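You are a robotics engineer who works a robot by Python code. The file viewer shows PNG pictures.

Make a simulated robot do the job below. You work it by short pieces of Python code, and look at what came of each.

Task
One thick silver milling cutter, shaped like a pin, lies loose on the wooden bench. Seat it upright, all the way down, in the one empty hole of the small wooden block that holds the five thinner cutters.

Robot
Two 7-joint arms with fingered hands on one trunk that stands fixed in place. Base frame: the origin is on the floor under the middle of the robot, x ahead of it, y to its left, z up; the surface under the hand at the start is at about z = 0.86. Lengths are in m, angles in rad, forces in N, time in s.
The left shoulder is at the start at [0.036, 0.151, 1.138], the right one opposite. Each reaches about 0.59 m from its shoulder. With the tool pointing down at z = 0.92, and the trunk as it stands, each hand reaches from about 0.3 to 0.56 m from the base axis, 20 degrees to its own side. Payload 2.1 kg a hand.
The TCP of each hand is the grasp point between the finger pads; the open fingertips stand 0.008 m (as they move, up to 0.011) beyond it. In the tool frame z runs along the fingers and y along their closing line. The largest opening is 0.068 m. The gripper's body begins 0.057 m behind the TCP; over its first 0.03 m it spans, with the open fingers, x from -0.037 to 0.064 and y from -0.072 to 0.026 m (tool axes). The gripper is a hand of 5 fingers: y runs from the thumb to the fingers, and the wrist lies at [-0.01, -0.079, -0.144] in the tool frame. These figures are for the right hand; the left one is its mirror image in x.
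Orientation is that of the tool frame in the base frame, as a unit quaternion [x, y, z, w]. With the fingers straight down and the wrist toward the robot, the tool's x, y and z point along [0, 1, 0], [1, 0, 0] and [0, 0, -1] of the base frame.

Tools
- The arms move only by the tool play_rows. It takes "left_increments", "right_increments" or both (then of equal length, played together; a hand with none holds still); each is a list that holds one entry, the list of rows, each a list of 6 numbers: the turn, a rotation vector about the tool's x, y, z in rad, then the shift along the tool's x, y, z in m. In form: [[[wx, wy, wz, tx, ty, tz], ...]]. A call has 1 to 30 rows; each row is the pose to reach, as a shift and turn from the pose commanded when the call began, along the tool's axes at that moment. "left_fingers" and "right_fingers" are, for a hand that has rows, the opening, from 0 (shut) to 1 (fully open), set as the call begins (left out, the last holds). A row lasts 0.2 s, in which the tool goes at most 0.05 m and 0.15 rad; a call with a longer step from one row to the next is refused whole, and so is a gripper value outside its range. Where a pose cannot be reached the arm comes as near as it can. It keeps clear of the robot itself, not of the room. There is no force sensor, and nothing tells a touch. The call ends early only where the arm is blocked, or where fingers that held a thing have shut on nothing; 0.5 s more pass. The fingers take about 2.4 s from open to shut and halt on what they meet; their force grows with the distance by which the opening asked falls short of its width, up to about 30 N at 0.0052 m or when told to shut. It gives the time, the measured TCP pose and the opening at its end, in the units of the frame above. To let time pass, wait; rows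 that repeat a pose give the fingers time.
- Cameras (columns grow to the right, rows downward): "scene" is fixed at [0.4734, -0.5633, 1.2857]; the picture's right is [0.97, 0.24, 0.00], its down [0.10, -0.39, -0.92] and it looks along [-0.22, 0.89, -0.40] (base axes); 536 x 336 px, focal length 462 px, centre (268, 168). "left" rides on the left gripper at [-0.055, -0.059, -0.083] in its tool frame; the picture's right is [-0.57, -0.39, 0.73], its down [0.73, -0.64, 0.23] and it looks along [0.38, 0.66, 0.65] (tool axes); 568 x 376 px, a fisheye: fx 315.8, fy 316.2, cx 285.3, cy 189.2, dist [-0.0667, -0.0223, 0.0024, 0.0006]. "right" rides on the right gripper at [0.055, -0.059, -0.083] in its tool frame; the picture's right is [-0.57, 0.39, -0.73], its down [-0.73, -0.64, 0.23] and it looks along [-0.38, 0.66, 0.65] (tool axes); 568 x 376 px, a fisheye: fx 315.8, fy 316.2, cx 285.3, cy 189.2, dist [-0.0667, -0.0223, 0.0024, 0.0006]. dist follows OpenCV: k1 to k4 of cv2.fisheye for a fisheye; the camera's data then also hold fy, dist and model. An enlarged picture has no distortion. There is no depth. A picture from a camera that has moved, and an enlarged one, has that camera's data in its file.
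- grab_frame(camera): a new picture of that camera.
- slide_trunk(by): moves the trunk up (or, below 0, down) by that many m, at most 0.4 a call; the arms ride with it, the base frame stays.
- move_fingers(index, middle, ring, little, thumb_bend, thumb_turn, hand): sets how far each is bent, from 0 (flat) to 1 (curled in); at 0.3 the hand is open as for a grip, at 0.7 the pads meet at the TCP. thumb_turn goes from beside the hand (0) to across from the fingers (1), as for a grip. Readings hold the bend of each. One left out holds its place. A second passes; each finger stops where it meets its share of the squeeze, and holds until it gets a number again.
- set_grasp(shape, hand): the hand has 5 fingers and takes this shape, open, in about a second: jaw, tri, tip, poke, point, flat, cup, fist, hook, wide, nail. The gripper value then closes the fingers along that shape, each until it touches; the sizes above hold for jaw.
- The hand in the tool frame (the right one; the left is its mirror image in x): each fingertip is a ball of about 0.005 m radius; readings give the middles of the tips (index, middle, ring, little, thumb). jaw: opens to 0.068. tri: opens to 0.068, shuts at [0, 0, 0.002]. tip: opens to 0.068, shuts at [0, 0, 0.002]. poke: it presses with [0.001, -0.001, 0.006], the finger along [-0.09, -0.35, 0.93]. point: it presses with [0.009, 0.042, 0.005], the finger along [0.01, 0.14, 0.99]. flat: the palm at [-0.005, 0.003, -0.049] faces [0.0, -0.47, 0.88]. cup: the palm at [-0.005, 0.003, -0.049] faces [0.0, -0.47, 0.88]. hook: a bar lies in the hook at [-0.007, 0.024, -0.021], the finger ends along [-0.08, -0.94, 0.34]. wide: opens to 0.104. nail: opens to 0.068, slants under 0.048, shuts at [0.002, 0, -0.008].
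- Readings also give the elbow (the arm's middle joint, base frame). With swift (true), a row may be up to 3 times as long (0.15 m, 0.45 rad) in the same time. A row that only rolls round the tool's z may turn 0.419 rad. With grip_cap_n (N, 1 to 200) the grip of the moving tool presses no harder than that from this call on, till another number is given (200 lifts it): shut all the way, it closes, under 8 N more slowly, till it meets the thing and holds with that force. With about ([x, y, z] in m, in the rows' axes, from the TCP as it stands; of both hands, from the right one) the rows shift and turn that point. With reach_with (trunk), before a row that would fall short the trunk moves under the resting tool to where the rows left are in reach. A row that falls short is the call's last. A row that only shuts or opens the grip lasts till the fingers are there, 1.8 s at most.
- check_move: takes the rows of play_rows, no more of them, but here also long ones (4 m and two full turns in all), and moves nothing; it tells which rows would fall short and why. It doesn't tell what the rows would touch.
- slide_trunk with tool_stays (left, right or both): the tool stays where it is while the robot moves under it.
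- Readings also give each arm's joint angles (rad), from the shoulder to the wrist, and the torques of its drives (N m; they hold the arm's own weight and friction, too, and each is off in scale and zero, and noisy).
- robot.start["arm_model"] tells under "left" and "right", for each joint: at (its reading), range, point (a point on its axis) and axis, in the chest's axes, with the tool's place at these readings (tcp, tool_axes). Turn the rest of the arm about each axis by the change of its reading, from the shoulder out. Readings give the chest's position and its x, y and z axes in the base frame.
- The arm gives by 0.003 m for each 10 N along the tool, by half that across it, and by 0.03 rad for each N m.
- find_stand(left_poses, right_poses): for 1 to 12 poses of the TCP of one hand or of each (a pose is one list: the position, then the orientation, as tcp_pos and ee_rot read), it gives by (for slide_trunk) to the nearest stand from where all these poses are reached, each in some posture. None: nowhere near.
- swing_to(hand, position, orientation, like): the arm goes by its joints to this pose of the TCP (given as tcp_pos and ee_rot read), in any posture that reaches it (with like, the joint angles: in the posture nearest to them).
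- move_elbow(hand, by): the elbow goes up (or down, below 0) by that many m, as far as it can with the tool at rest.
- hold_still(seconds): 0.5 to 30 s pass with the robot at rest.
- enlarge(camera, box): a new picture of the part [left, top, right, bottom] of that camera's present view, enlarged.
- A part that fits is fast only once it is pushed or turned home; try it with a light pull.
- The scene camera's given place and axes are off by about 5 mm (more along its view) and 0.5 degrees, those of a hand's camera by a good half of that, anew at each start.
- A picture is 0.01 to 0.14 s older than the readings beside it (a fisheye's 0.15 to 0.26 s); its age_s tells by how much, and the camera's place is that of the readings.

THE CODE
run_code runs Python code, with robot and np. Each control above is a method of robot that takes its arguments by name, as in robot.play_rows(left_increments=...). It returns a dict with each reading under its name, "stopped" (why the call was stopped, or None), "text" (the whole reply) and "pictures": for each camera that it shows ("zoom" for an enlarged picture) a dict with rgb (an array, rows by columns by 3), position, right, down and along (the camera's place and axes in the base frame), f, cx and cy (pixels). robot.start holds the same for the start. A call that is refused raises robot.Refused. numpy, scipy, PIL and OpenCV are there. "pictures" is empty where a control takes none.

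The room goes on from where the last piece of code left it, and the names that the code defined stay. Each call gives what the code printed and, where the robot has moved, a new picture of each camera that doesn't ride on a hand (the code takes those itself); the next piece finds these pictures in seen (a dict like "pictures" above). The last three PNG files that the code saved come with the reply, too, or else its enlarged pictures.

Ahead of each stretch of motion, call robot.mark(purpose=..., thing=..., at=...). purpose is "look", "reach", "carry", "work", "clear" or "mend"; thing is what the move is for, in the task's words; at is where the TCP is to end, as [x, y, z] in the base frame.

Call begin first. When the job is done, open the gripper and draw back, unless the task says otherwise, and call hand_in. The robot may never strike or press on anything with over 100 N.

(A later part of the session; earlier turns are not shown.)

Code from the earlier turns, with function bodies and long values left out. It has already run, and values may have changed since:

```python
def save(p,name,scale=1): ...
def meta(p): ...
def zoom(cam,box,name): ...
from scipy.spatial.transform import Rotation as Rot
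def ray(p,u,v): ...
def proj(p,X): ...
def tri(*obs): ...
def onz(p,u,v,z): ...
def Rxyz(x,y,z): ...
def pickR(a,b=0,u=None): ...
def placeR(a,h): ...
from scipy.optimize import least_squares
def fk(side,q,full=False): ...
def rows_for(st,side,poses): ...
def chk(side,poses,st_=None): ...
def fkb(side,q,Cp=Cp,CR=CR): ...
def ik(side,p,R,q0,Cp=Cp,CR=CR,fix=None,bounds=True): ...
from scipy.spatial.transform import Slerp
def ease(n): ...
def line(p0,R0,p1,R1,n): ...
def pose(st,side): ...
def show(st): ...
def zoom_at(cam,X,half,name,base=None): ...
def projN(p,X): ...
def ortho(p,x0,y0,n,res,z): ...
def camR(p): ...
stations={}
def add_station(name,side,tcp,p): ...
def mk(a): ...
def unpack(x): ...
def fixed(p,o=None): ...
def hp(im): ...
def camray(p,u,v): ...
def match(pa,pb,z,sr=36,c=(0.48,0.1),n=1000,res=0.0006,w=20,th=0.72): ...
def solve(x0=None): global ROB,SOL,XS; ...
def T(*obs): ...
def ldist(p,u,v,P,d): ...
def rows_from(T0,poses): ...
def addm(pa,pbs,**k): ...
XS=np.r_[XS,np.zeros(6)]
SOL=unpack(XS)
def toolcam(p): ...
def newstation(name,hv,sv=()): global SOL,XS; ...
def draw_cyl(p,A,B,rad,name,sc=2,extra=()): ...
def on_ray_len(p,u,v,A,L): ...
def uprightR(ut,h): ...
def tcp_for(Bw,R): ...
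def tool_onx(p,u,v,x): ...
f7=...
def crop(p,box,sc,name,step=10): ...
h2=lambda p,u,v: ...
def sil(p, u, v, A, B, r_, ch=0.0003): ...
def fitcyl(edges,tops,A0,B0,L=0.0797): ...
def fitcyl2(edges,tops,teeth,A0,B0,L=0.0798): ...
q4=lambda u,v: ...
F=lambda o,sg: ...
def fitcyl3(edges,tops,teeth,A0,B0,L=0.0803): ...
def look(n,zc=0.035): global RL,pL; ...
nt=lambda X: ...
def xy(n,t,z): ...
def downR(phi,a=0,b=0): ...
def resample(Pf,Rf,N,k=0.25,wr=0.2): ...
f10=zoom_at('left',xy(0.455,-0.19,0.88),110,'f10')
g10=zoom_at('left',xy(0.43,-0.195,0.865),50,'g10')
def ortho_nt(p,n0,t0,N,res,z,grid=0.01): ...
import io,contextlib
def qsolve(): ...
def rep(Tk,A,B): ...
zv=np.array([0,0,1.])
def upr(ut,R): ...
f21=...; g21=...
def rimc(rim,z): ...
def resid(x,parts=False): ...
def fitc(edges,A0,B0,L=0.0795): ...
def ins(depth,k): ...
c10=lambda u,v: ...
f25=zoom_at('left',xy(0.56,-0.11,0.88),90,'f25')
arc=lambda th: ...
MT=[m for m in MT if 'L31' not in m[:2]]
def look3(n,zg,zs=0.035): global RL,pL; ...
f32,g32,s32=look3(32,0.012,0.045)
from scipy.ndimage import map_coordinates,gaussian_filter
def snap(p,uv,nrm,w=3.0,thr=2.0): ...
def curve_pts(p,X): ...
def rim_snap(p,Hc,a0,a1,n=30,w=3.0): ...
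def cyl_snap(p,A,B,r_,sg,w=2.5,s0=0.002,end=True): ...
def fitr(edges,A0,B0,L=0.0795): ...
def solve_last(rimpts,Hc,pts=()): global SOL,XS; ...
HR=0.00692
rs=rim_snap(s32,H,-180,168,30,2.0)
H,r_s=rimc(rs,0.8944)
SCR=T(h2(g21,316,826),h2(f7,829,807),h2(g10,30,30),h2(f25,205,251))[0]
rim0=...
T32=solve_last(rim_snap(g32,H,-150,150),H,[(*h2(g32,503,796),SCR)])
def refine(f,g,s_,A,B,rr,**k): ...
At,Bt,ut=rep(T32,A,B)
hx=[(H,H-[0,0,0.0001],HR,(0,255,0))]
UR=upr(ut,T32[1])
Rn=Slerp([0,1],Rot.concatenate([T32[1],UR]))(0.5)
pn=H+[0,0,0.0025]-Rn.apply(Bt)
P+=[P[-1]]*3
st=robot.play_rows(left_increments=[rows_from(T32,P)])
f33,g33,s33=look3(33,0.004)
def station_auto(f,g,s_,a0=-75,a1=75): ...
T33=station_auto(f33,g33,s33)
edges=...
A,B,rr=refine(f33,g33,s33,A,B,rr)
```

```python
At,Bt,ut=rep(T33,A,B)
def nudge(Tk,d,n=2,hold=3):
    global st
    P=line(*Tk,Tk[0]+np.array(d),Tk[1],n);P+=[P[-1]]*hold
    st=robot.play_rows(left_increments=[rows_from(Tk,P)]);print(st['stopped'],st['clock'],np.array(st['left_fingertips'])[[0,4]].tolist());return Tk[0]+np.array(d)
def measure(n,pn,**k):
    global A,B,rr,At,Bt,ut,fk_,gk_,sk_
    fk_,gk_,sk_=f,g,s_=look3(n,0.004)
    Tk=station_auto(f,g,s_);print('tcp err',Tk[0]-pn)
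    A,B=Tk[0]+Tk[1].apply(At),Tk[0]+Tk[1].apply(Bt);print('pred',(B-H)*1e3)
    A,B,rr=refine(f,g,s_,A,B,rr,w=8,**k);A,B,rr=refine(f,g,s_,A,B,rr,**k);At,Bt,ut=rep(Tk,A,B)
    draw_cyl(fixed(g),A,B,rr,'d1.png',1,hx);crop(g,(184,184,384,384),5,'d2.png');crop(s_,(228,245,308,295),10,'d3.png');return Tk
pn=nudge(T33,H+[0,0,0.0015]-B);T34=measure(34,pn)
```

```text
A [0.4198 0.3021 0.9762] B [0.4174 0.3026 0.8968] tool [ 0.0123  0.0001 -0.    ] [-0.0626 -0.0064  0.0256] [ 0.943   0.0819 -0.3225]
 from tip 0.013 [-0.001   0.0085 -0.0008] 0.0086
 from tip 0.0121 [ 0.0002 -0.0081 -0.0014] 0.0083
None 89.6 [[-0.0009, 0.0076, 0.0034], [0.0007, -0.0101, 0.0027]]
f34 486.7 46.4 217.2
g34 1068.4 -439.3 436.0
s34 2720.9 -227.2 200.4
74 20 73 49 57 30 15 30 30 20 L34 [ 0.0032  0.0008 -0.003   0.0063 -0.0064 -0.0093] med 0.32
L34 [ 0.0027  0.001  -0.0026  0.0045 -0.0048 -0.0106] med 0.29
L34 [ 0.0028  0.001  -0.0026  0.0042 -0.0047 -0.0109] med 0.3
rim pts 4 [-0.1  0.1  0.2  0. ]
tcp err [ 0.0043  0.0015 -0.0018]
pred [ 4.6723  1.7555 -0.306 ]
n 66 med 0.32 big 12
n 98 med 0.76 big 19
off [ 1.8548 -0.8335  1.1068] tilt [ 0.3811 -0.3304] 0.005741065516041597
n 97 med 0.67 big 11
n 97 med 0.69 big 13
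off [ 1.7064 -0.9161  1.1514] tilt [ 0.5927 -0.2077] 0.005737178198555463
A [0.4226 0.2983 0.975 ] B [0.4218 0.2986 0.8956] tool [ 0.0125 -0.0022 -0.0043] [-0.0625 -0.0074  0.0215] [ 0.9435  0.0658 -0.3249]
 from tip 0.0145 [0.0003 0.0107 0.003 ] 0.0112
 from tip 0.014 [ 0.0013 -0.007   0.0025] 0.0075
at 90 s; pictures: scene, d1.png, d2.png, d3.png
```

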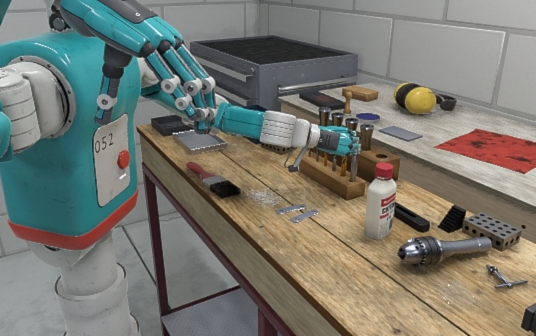

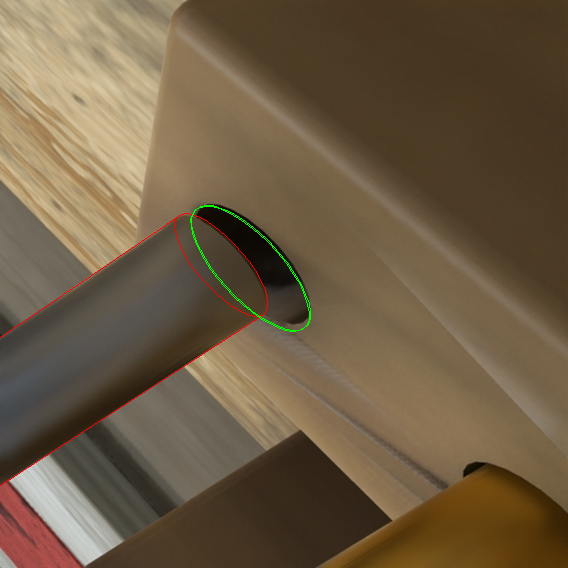

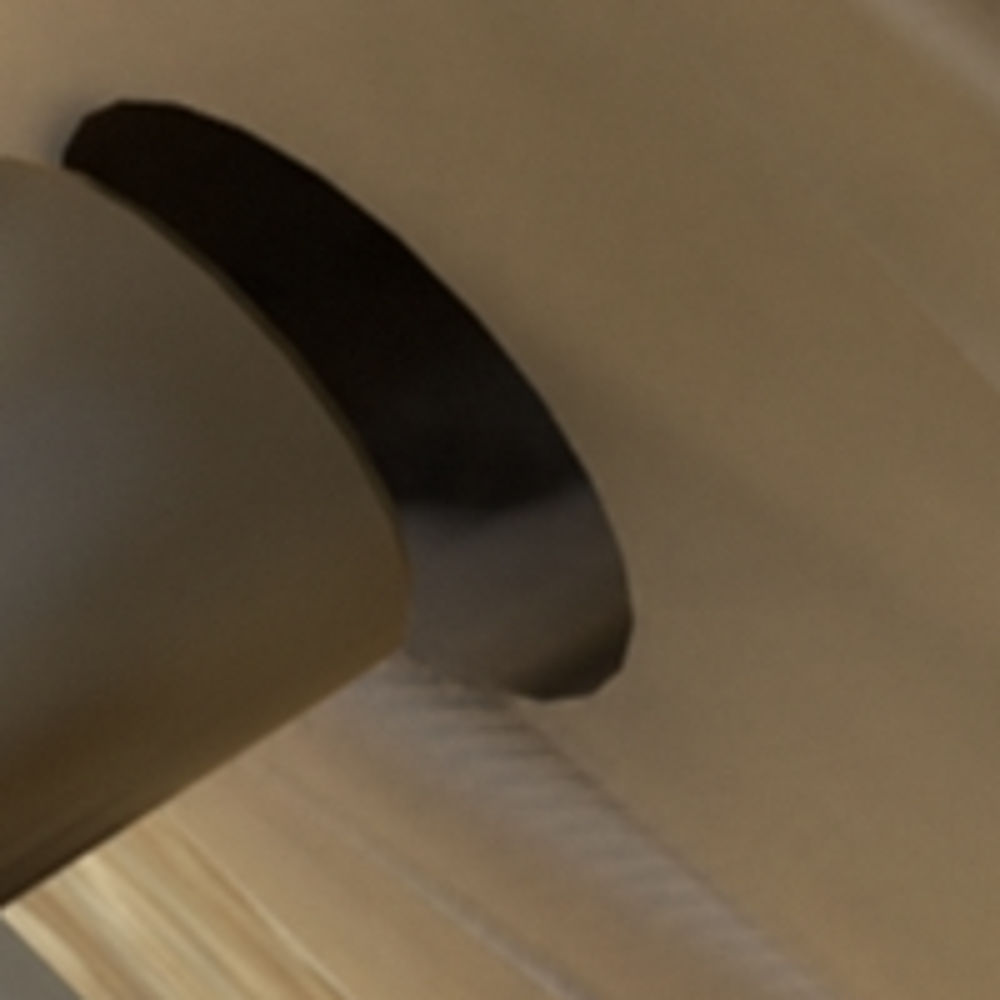

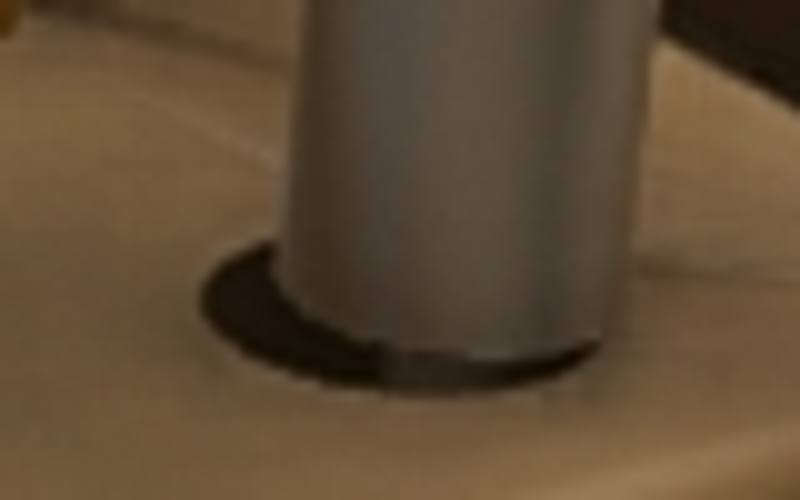

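```python
def set_last(p,R):
    global SOL
    v=stations[list(stations)[-1]];XS[-6:]=np.r_[p-v['tcp'][0],(R*v['tcp'][1].inv()).as_rotvec()];SOL=unpack(XS)
def station_auto(f,g,s_,pred,a0=-75,a1=75):
    global MT
    set_last(*pred)
    for it in range(2):
        MT=[m for m in MT if f['st'] not in m[:2]]
        with contextlib.redirect_stdout(io.StringIO()):
            for pa in (f,g): addm(pa,[f33,g33,f32,g32,f21],sr=30,c=(0.51,0.28),n=700,res=0.0003,w=24,th=0.8)
            solve_last([],H)
            for w in (8,2.5): rs=rim_snap(g,H,a0,a1,24,w);Tk=solve_last(rs,H)
    Tk=solve_last(rs,H)
    print('rim pts',len(rs),np.round([1e3*(np.linalg.norm(onz(fixed(p),u,v,H[2])-H)-HR) for p,u,v in rs],1));return Tk
def measure(n,pred,new=True,**k):
    global A,B,rr,At,Bt,ut,fk_,gk_,sk_
    if new: fk_,gk_,sk_=look3(n,0.004)
    f,g,s_=fk_,gk_,sk_
    Tk=station_auto(f,g,s_,pred);print('tcp err',Tk[0]-pred[0],(Tk[1]*pred[1].inv()).as_rotvec())
    A,B=Tk[0]+Tk[1].apply(At),Tk[0]+Tk[1].apply(Bt);print('pred',(B-H)*1e3)
    A,B,rr=refine(f,g,s_,A,B,0.00593,w=8,**k);A,B,rr=refine(f,g,s_,A,B,rr,**k);At,Bt,ut=rep(Tk,A,B)
    draw_cyl(fixed(g),A,B,rr,'d1.png',1,hx);crop(g,(164,174,364,374),4,'d2.png');crop(s_,(228,245,308,295),8,'d3.png');return Tk
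At,Bt=np.array([0.0123,0.0001,0]),np.array([-0.0626,-0.0058,0.0256])
T34=measure(34,(pn,T33[1]),new=False)
```

```text
L34 [ 0.0018 -0.001  -0.0019  0.0019 -0.0033  0.0042] med 0.35
rim pts 2 [-0.   0.3]
tcp err [ 0.0033 -0.0006 -0.0011] [ 0.0016 -0.0031  0.0077]
pred [ 4.0012 -0.7602  0.4571]
n 89 med 0.33 big 9
n 95 med 0.61 big 10
off [ 1.7716 -2.4909  1.3379] tilt [ 0.6752 -0.0684] 0.005796007832281702
n 94 med 0.57 big 6
n 96 med 0.57 big 7
off [ 1.8231 -2.4608  1.2858] tilt [ 0.5951 -0.1107] 0.005790915278471
A [0.4227 0.2969 0.9752] B [0.4219 0.297  0.8957] tool [ 0.0124 -0.0016 -0.0031] [-0.0626 -0.0068  0.0229] [ 0.943   0.0649 -0.3263]
 from tip 0.014 [-0.      0.0101  0.0019] 0.0103
 from tip 0.0134 [ 0.001  -0.0076  0.0014] 0.0078
at 90 s; pictures: d1.png, d2.png, d3.png
```

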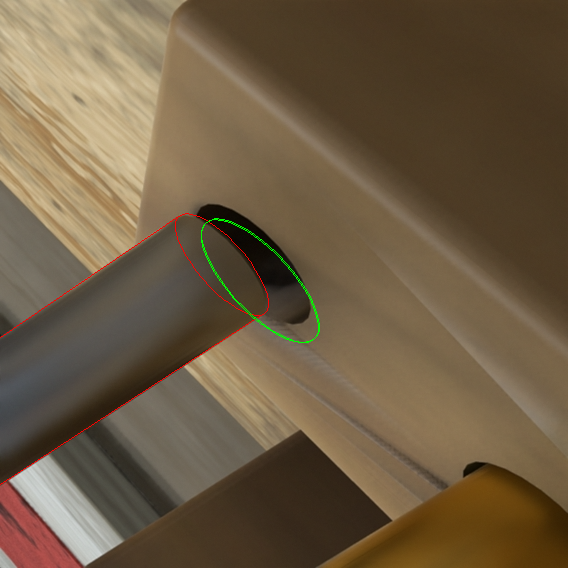

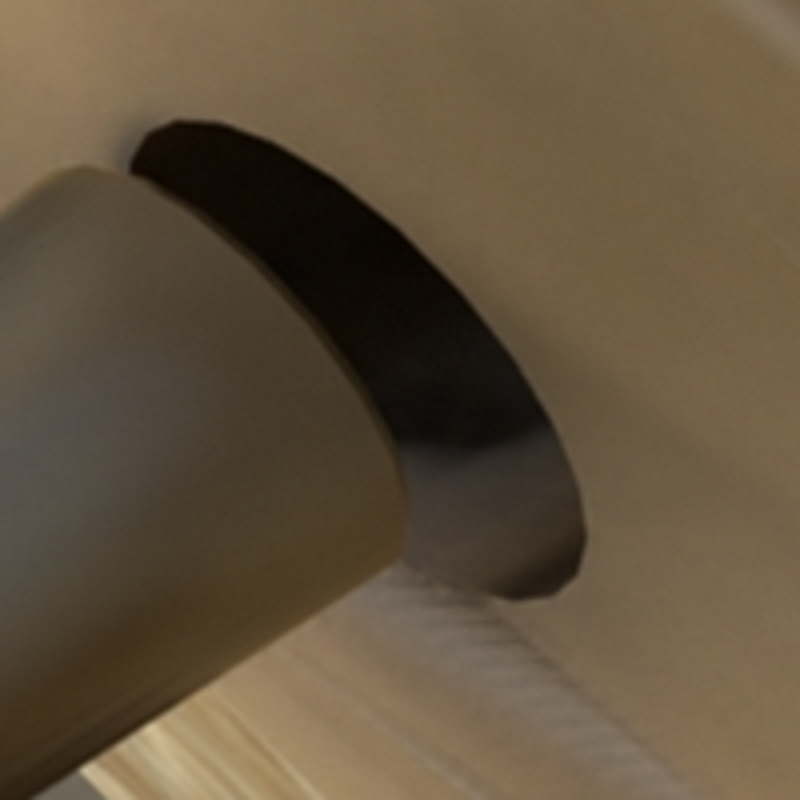

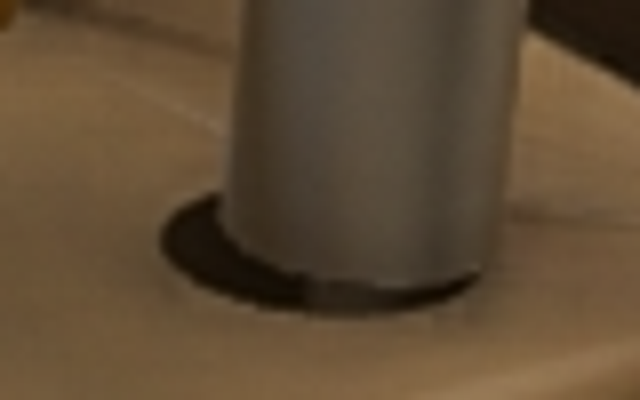

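```python
def clear_ray(stn,r_):
    P_,R_=SOL[stn];D=R_.apply(r_);X=P_+D*((SOL['z']-P_[2])/D[:,2])[:,None]
    Q=P_+np.linspace(0,1,200)[:,None,None]*(X-P_);n=(Q[...,0]+Q[...,1])*0.70711;t=(Q[...,1]-Q[...,0])*0.70711;z=Q[...,2];m=0.009
    hit=((n>0.487-m)&(n<0.533+m)&(t>-0.099-m)&(z<0.98))|((n>0.585-m)&(n<0.646+m)&(t>-0.08-m)&(z<0.98))
    return (~hit.any(0))&(n[-1]<0.64)&(t[-1]>-0.155)
def station_auto(f,g,s_,pred,a0=-75,a1=75,seed=None):
    global MT
    set_last(*pred)
    for it in range(2):
        MT=[m for m in MT if f['st'] not in m[:2]]
        with contextlib.redirect_stdout(io.StringIO()):
            for pa in (f,g): addm(pa,[f32,g32,g21,f25,g10],sr=30,c=(0.51,0.28),n=700,res=0.0003,w=24,th=0.75)
            MT=[m if m[0]!=f['st'] else (m[0],m[1],m[2][clear_ray(m[0],m[2][:,:3])&clear_ray(m[1],m[2][:,3:])]) for m in MT];MT=[m for m in MT if len(m[2])]
            solve_last(seed or [],H)
            for w in (8,2.5): rs=rim_snap(g,H,a0,a1,24,w);Tk=solve_last(rs,H)
    Tk=solve_last(rs,H);print('matches',sum(len(m[2]) for m in MT if m[0]==f['st']))
    print('rim pts',len(rs),np.round([1e3*(np.linalg.norm(onz(fixed(p),u,v,H[2])-H)-HR) for p,u,v in rs],1));return Tk
At,Bt=np.array([0.0123,0.0001,0]),np.array([-0.0626,-0.0058,0.0256])
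T34=measure(34,(pn,T33[1]),new=False)
```

```text
L34 [0. 0. 0. 0. 0. 0.] med 0.0
matches 0
rim pts 4 [ 0.  -0.2 -0.2 -0.2]
tcp err [0.0016 0.0004 0.0008] [-0.0002  0.0001  0.0035]
pred [2.0312 0.1208 2.3331]
n 94 med 0.44 big 7
n 90 med 0.42 big 6
off [ 1.6498 -0.5344  2.4774] tilt [ 0.7942 -0.0118] 0.005883273611348737
n 88 med 0.41 big 3
n 88 med 0.41 big 3
off [ 1.6193 -0.5536  2.4673] tilt [0.8642 0.0308] 0.005884423310938222
A [0.4229 0.299  0.9764] B [0.4217 0.2989 0.8969] tool [ 0.0123 -0.0006 -0.001 ] [-0.0627 -0.0058  0.0248] [ 0.9434  0.0658 -0.3251]
 from tip 0.0133 [-0.0006  0.009   0.0001] 0.0091
 from tip 0.0127 [ 0.0005 -0.0087 -0.0004] 0.0087
at 90 s; pictures: d1.png, d2.png, d3.png
```

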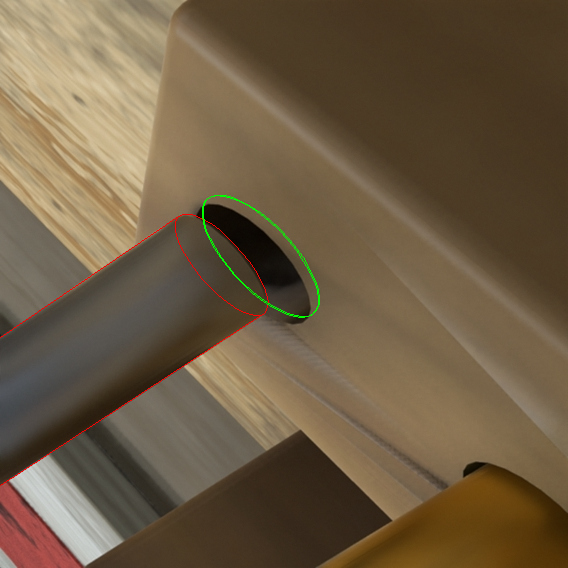

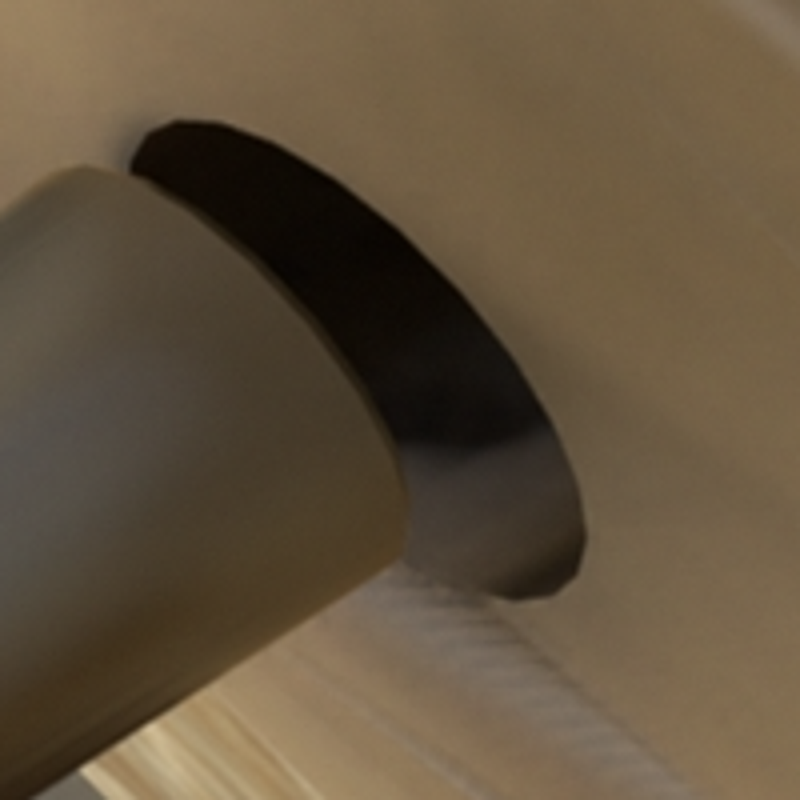

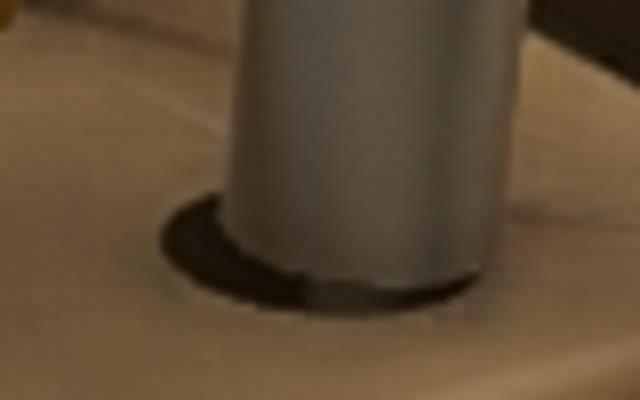

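```python
def station_auto(f,g,s_,pred,a0=-75,a1=75,seed=None):
    global MT,SOL
    MT=[m for m in MT if f['st'] not in m[:2]]
    XS[-6:]=[-0.0006,-0.0005,0.0003,0.001,0,0];SOL=unpack(XS)
    with contextlib.redirect_stdout(io.StringIO()):
        if SEED: solve_last(SEED,H)
        for w in ((4,2.5) if SEED else (14,8,4,2.5)): rs=rim_snap(g,H,a0,a1,24,w);Tk=solve_last(rs,H)
    Tk=solve_last(rs,H)
    print('rim pts',len(rs),np.round([1e3*(np.linalg.norm(onz(fixed(p),u,v,H[2])-H)-HR) for p,u,v in rs],1));return Tk
SEED=None
T34=measure(34,(pn,T33[1]),new=False)
```

```text
L34 [-0.0007 -0.0007 -0.0005 -0.0001  0.0013  0.    ] med 0.15
rim pts 24 [-0. -0.  0.  0.  0.  0.  0.  0. -0.  0.  0.  0. -0. -0.  0. -0.  0. -0.  0. -0.  0.  0. -0.  0.]
tcp err [ 0.0008 -0.0003  0.0003] [-0.0004  0.0014  0.0036]
pred [ 0.7997 -1.2882  1.9912]
n 100 med 0.46 big 4
n 97 med 0.4 big 4
off [ 1.6172 -0.8116  1.5771] tilt [0.8769 0.0136] 0.005908612008569212
n 98 med 0.42 big 1
n 98 med 0.39 big 1
off [ 1.5956 -0.8341  1.5903] tilt [0.9519 0.064 ] 0.005917582911482609
A [0.423  0.2988 0.9755] B [0.4217 0.2987 0.896 ] tool [ 0.0121 -0.0001 -0.0001] [-0.0629 -0.0054  0.0257] [ 0.9436  0.0658 -0.3246]
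 from tip 0.0129 [-0.0008  0.0086 -0.0007] 0.0087
 from tip 0.0124 [ 0.0002 -0.0091 -0.0012] 0.0092
at 90 s; pictures: d1.png, d2.png, d3.png
```

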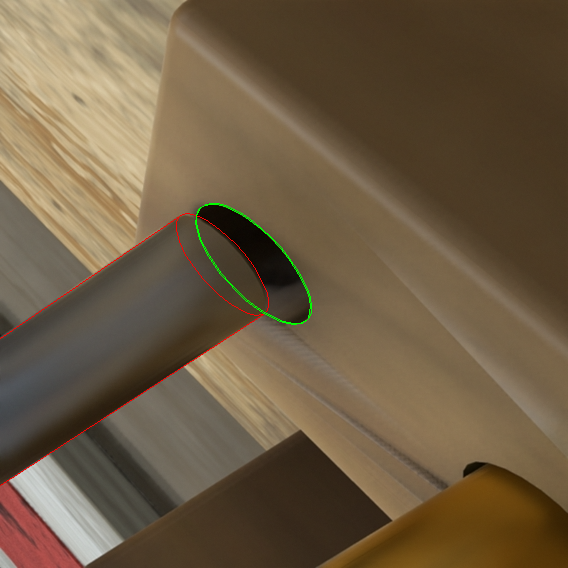

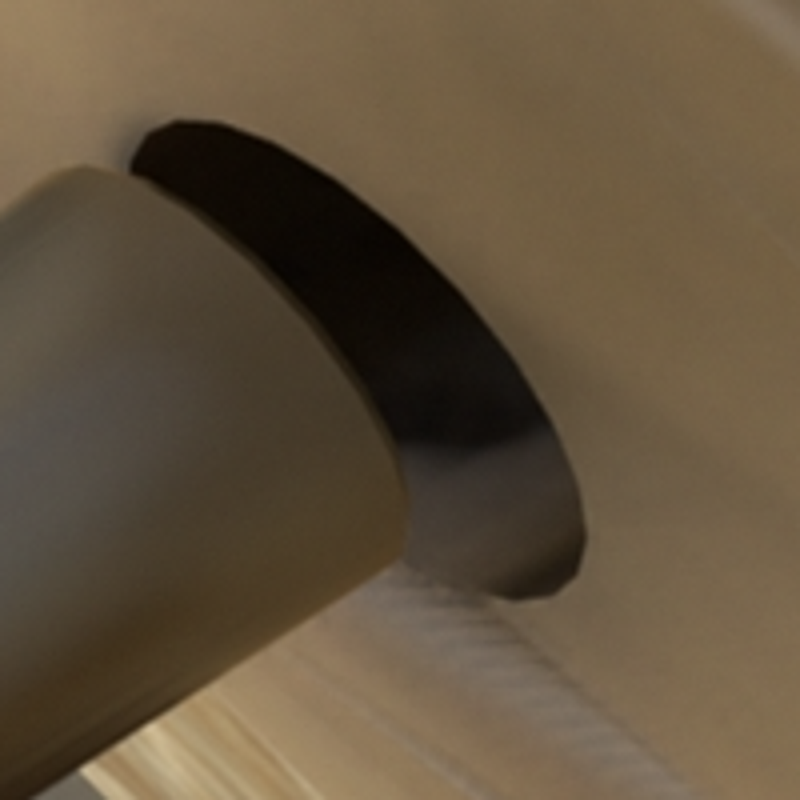

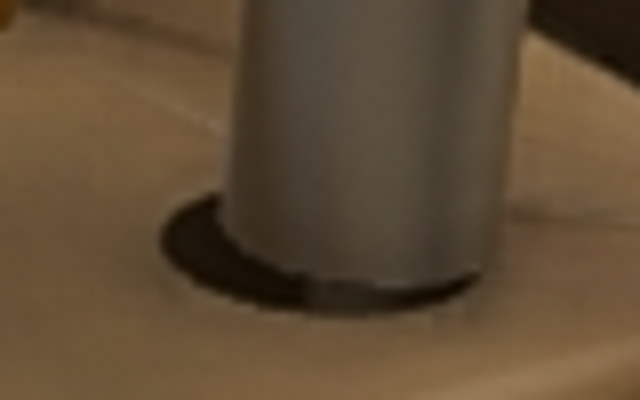

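```python
d=(H-B)*[0.75,0.75,0];d[2]=-0.0007
pn=nudge(T34,d,3,2);T35=measure(35,(pn,T34[1]))
```

```text
None 90.7 [[-0.0009, 0.0076, 0.0034], [0.0007, -0.0101, 0.0027]]
f35 510.2 65.5 231.1
g35 1110.3 -422.8 461.9
s35 2720.9 -227.2 200.4
L35 [-0.0001 -0.0009  0.0004 -0.      0.001   0.    ] med 0.14
rim pts 24 [-0. -0.  0.  0.  0.  0. -0.  0.  0.  0.  0.  0. -0. -0.  0. -0.  0. -0.  0. -0. -0.  0. -0.  0.]
tcp err [0.0009 0.0005 0.0002] [ 0.0001 -0.0003 -0.    ]
pred [1.3447 0.2967 1.0554]
n 102 med 0.39 big 3
n 101 med 0.41 big 2
off [1.2917 0.2419 1.1046] tilt [ 0.7072 -0.017 ] 0.005897802372341474
n 101 med 0.42 big 3
n 101 med 0.39 big 3
off [1.2902 0.2396 1.1053] tilt [ 0.7087 -0.0154] 0.005898051154625179
A [0.4223 0.2997 0.975 ] B [0.4214 0.2997 0.8955] tool [ 0.0121 -0.0004 -0.0004] [-0.0628 -0.0054  0.0256] [ 0.9427  0.0631 -0.3276]
 from tip 0.013 [-0.0007  0.0088 -0.0004] 0.0088
 from tip 0.0124 [ 0.0003 -0.0089 -0.0009] 0.009
at 91 s; pictures: scene, d1.png, d2.png, d3.png
```

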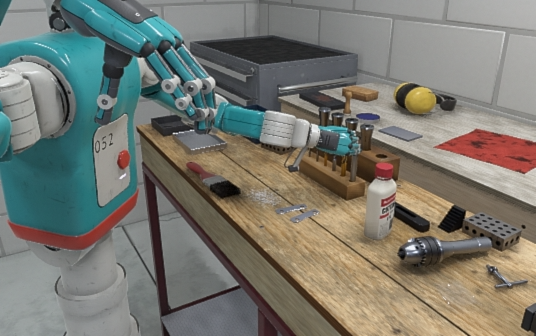

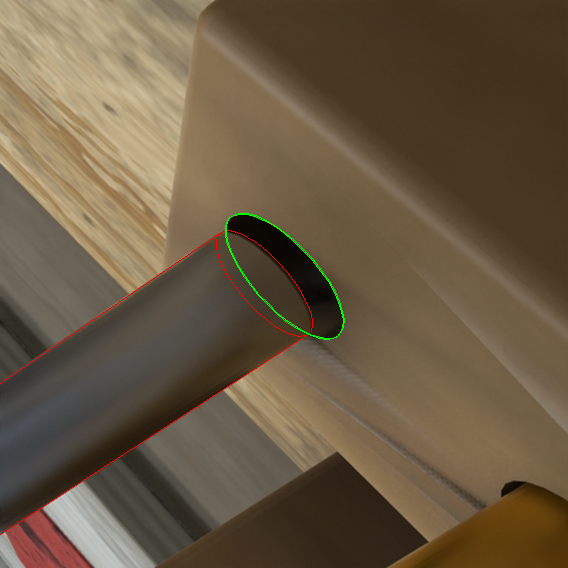

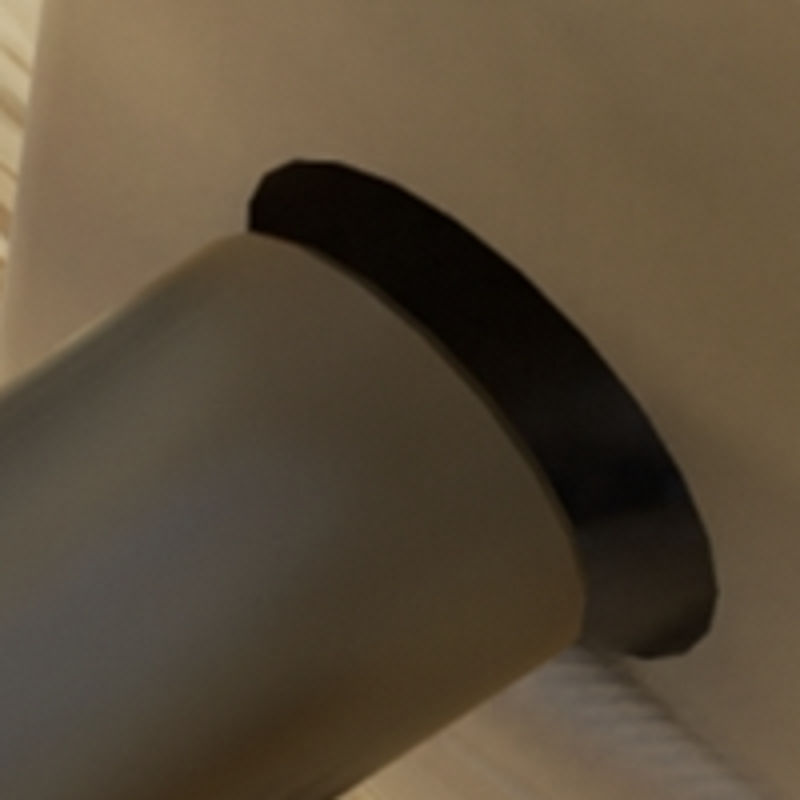

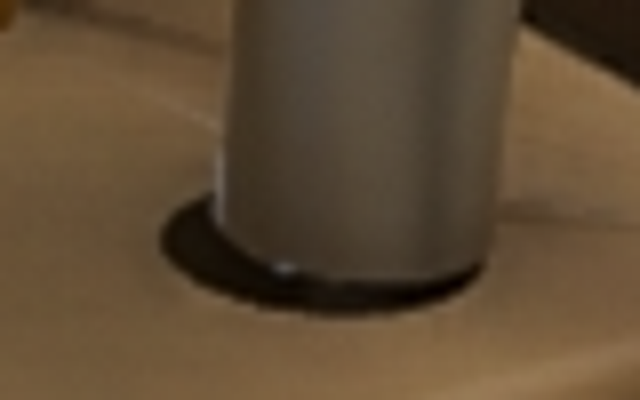

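```python
d=(H-B)*[0.95,0.95,0];d[2]=-0.0005
pn=nudge(T35,d,2,2);T36=measure(36,(pn,T35[1]))
```

```text
None 91.7 [[-0.0009, 0.0076, 0.0034], [0.0007, -0.0101, 0.0027]]
f36 512.4 68.1 234.0
g36 1121.1 -418.5 467.6
s36 2720.9 -227.2 200.4
L36 [-0.0001 -0.0009  0.0009  0.0001  0.0012  0.    ] med 0.15
rim pts 24 [-0. -0.  0.  0.  0.  0.  0.  0. -0.  0. -0. -0. -0. -0.  0. -0.  0. -0. -0. -0. -0.  0. -0.  0.]
tcp err [ 0.0003 -0.0003 -0.0007] [-0.0007  0.0009 -0.0033]
pred [ 0.338  -0.3018 -0.1267]
n 100 med 0.66 big 11
n 104 med 0.51 big 3
off [-0.5424 -0.723  -0.2813] tilt [0.8789 0.0088] 0.00588013893101084
n 102 med 0.53 big 0
n 101 med 0.53 big 0
off [-0.5937 -0.7528 -0.3206] tilt [0.9749 0.0676] 0.0058798706631659646
A [0.4208 0.2988 0.9736] B [0.4195 0.2987 0.8941] tool [ 0.0117 -0.0007 -0.001 ] [-0.0633 -0.006   0.0249] [ 0.9434  0.0659 -0.3251]
 from tip 0.0128 [-0.0006  0.0092  0.0002] 0.0092
 from tip 0.0122 [ 0.0005 -0.0086 -0.0003] 0.0086
at 92 s; pictures: scene, d1.png, d2.png, d3.png
```

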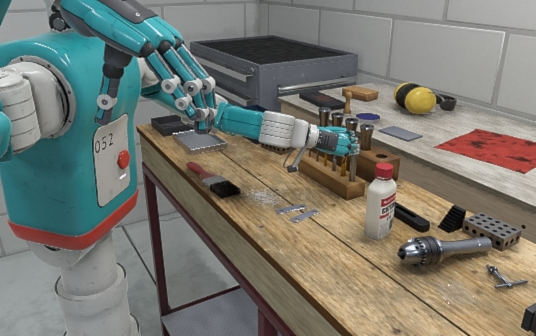

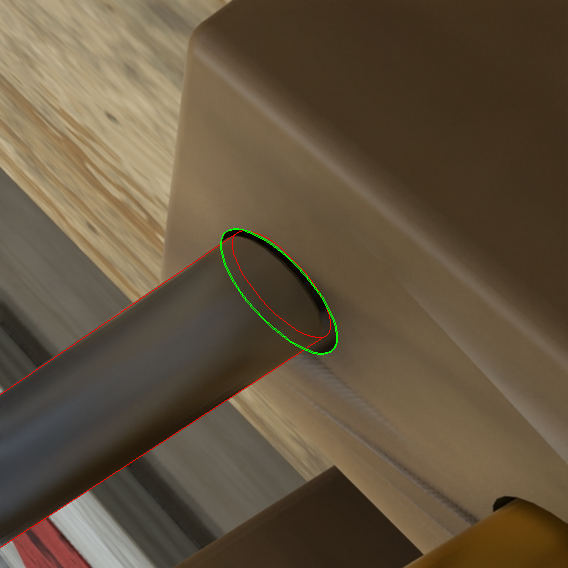

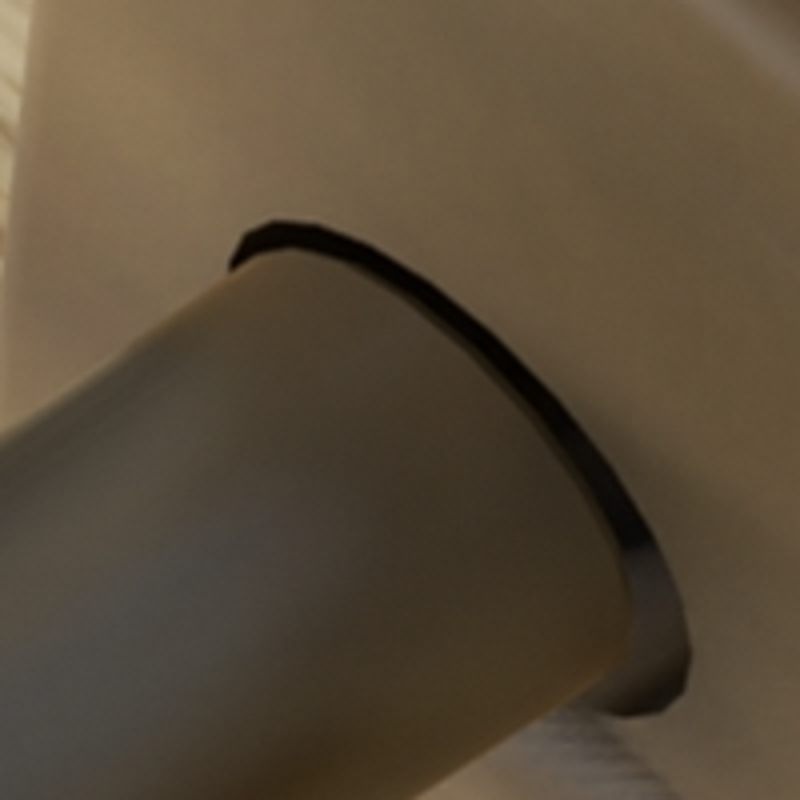

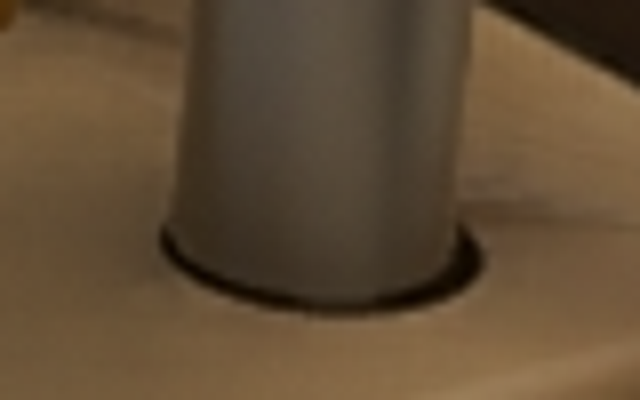

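```python
cg=lambda u,v:(gk_,164+(u+0.5)/4-0.5,174+(v+0.5)/4-0.5);cs=lambda u,v:(sk_,228+(u+0.5)/8-0.5,245+(v+0.5)/8-0.5)
ends=[F(cg(*q),0.00005) for q in [(300,250),(390,283),(480,358),(560,450),(618,550),(630,615)]]+[F(cs(*q),0.0001) for q in [(330,299),(240,285),(420,290)]]
A,B,rr=fitr(cyl_snap(fk_,A,B,rr,0.00015,end=False)+cyl_snap(gk_,A,B,rr,0.0001,end=False)+cyl_snap(sk_,A,B,rr,0.00015,end=False)+ends,A,B)
print((B-H)*1e3,rr);At,Bt,ut=rep(T36,A,B)
g_=zoom_at('left',H+[0,0,0.004],50,'gx');crop(g_,(164,174,364,374),4,'gx.png');print(np.abs(g_['rgb'].astype(int)-gk_['rgb']).mean())
```

```text
n 87 med 0.53 big 0
[-0.5788 -0.7389  0.3087] 0.0058831465340561445
A [0.4208 0.2988 0.9742] B [0.4195 0.2988 0.8947] tool [ 0.0123 -0.0007 -0.0012] [-0.0627 -0.0059  0.0247] [ 0.9431  0.066  -0.3258]
 from tip 0.0134 [-0.0005  0.0092  0.0003] 0.0092
 from tip 0.0128 [ 0.0005 -0.0086 -0.0002] 0.0086
gx 1121.1 -418.5 467.6
3.282602451563843
at 92 s; pictures: gx.png
```

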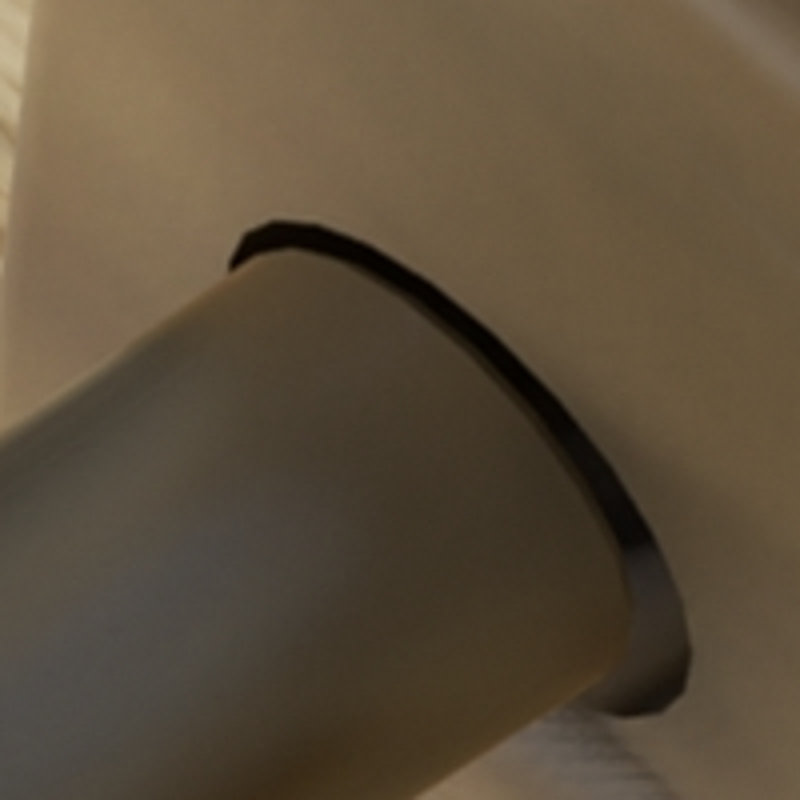

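```python
def measure2(n,pred):
    global A,B,rr,At,Bt,ut,fk_,gk_,sk_
    fk_,gk_,sk_=f,g,s_=look3(n,0.004)
    Tk=station_auto(f,g,s_,pred);print('tcp err',Tk[0]-pred[0],(Tk[1]*pred[1].inv()).as_rotvec())
    A,B=Tk[0]+Tk[1].apply(At),Tk[0]+Tk[1].apply(Bt);Bp=B.copy();print('pred',(B-H)*1e3)
    for w in (6,2.5,2.5):
        A,B,rr=fitr(cyl_snap(f,A,B,rr,0.00015,w,0.006,False)+cyl_snap(g,A,B,rr,0.0001,w,0.006,False)+cyl_snap(s_,A,B,rr,0.00015,w,0.006,False),A,B)
        u=(A-B)/np.linalg.norm(A-B);sh=u*((Bp-B)@u);A=A+sh;B=B+sh
    print('off (height from the hand)',(B-H)*1e3,'tilt',np.degrees(u)[:2],rr);At,Bt,ut=rep(Tk,A,B)
    draw_cyl(fixed(f),A,B,rr,'d1.png',2,hx);crop(g,(164,174,364,374),4,'d2.png');crop(s_,(228,245,308,295),8,'d3.png');return Tk
d=(H-B)*[0.9,0.9,0]
pn=nudge(T36,d,2,2);T37=measure2(37,(pn,T36[1]))
```

```text
None 92.7 [[-0.0009, 0.0076, 0.0034], [0.0007, -0.0101, 0.0027]]
f37 514.7 71.9 228.6
g37 1138.2 -416.1 459.5
s37 2720.9 -227.2 200.4
L37 [ 0.0001 -0.0022  0.0004 -0.0001  0.0009  0.    ] med 0.15
rim pts 24 [-0. -0.  0.  0.  0.  0.  0.  0. -0.  0.  0.  0.  0. -0.  0. -0.  0. -0. -0. -0. -0.  0. -0.  0.]
tcp err [-0.0003  0.0006 -0.0003] [-0.0003 -0.0003 -0.    ]
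pred [-0.2937  0.4852 -0.0323]
n 81 med 0.44 big 1
n 81 med 0.43 big 0
n 81 med 0.42 big 0
off (height from the hand) [ 0.489   0.7433 -0.0452] tilt [0.8962 0.1533] 0.005915542968574885
A [0.4218 0.3005 0.9738] B [0.4206 0.3002 0.8944] tool [ 0.0125 -0.0003 -0.0005] [-0.0625 -0.0054  0.0253] [ 0.9436  0.0643 -0.3247]
 from tip 0.0134 [-0.0007  0.0087 -0.0004] 0.0088
 from tip 0.0128 [ 0.0003 -0.009  -0.0009] 0.0091
at 93 s; pictures: scene, d1.png, d2.png, d3.png
```

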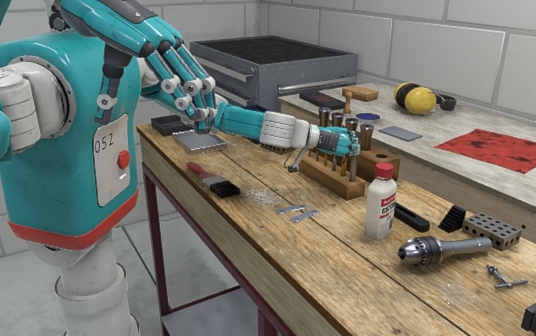

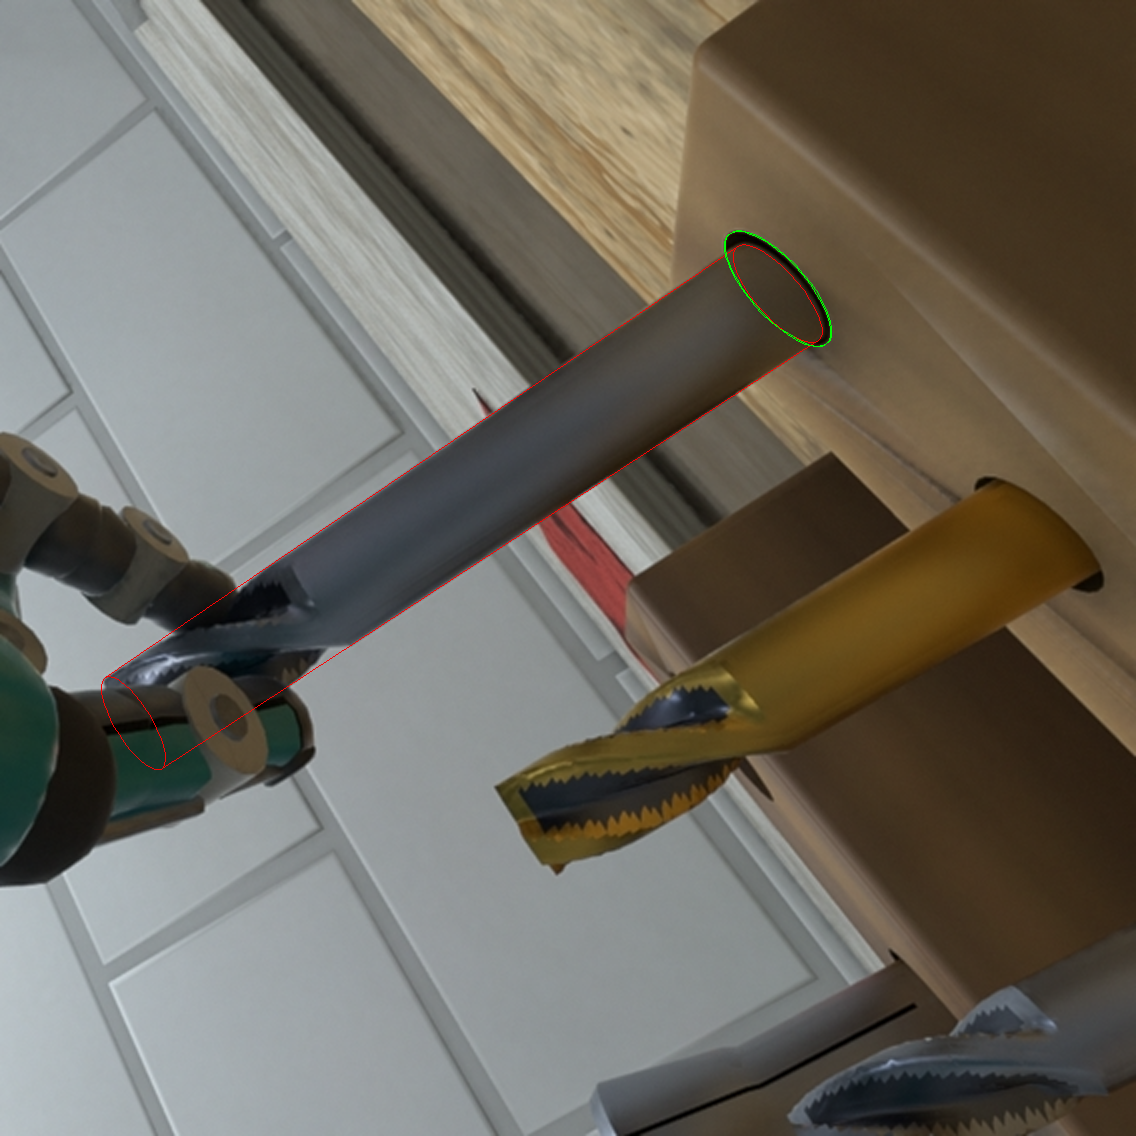

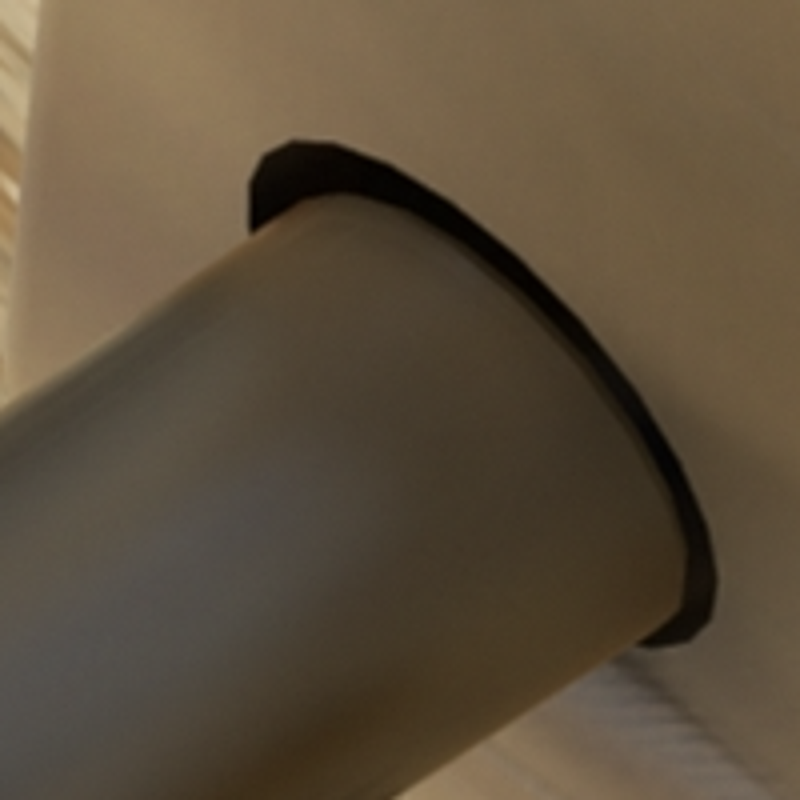

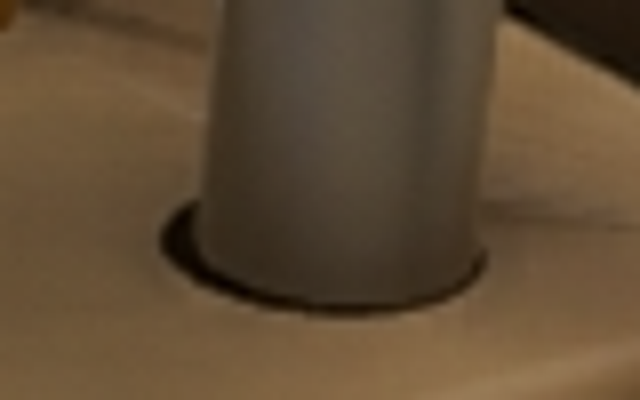

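```python
d=(H-B)*[0.5,0.5,0]
P=[(T37[0]+d+[0,0,z],T37[1]) for z in (0,-0.0007,-0.0014,-0.0014,-0.0014)]
st=robot.play_rows(left_increments=[rows_from(T37,P)]);print(st['clock'],st['left_fingertips'])
T38=measure2(38,P[-1])
```

```text
93.8 [[-0.0009, 0.0076, 0.0034], [0.0064, -0.0019, -0.0382], [0.017, -0.0045, -0.042], [0.0242, -0.0041, -0.0457], [-0.0003, -0.0093, 0.0031]]
f38 509.1 70.6 209.5
g38 1149.5 -425.4 427.6
s38 2720.9 -227.2 200.4
L38 [ 0.0041  0.0032 -0.0011 -0.0015 -0.005  -0.    ] med 1.1
rim pts 12 [ 0.3 -0.  -0.  -0.2  0.  -0.4  0.   0.   0.1 -0.2  0.2  0.3]
tcp err [ 0.0034  0.0028 -0.0022] [-0.0013 -0.0027  0.0007]
pred [ 3.8342  3.0548 -3.6889]
n 42 med 0.34 big 3
n 66 med 0.54 big 6
n 72 med 0.53 big 11
off (height from the hand) [ 3.2446  1.9104 -3.7458] tilt [-2.9606 -1.3174] 0.005755849217832002
A [0.4192 0.2996 0.97  ] B [0.4233 0.3014 0.8907] tool [ 0.0106 -0.0035 -0.006 ] [-0.063  -0.0053  0.0241] [ 0.9254  0.023  -0.3783]
 from tip 0.0139 [0.0014 0.0114 0.0041] 0.0122
 from tip 0.0136 [ 0.0017 -0.0055  0.0039] 0.007
at 94 s; pictures: scene, d1.png, d2.png, d3.png
```

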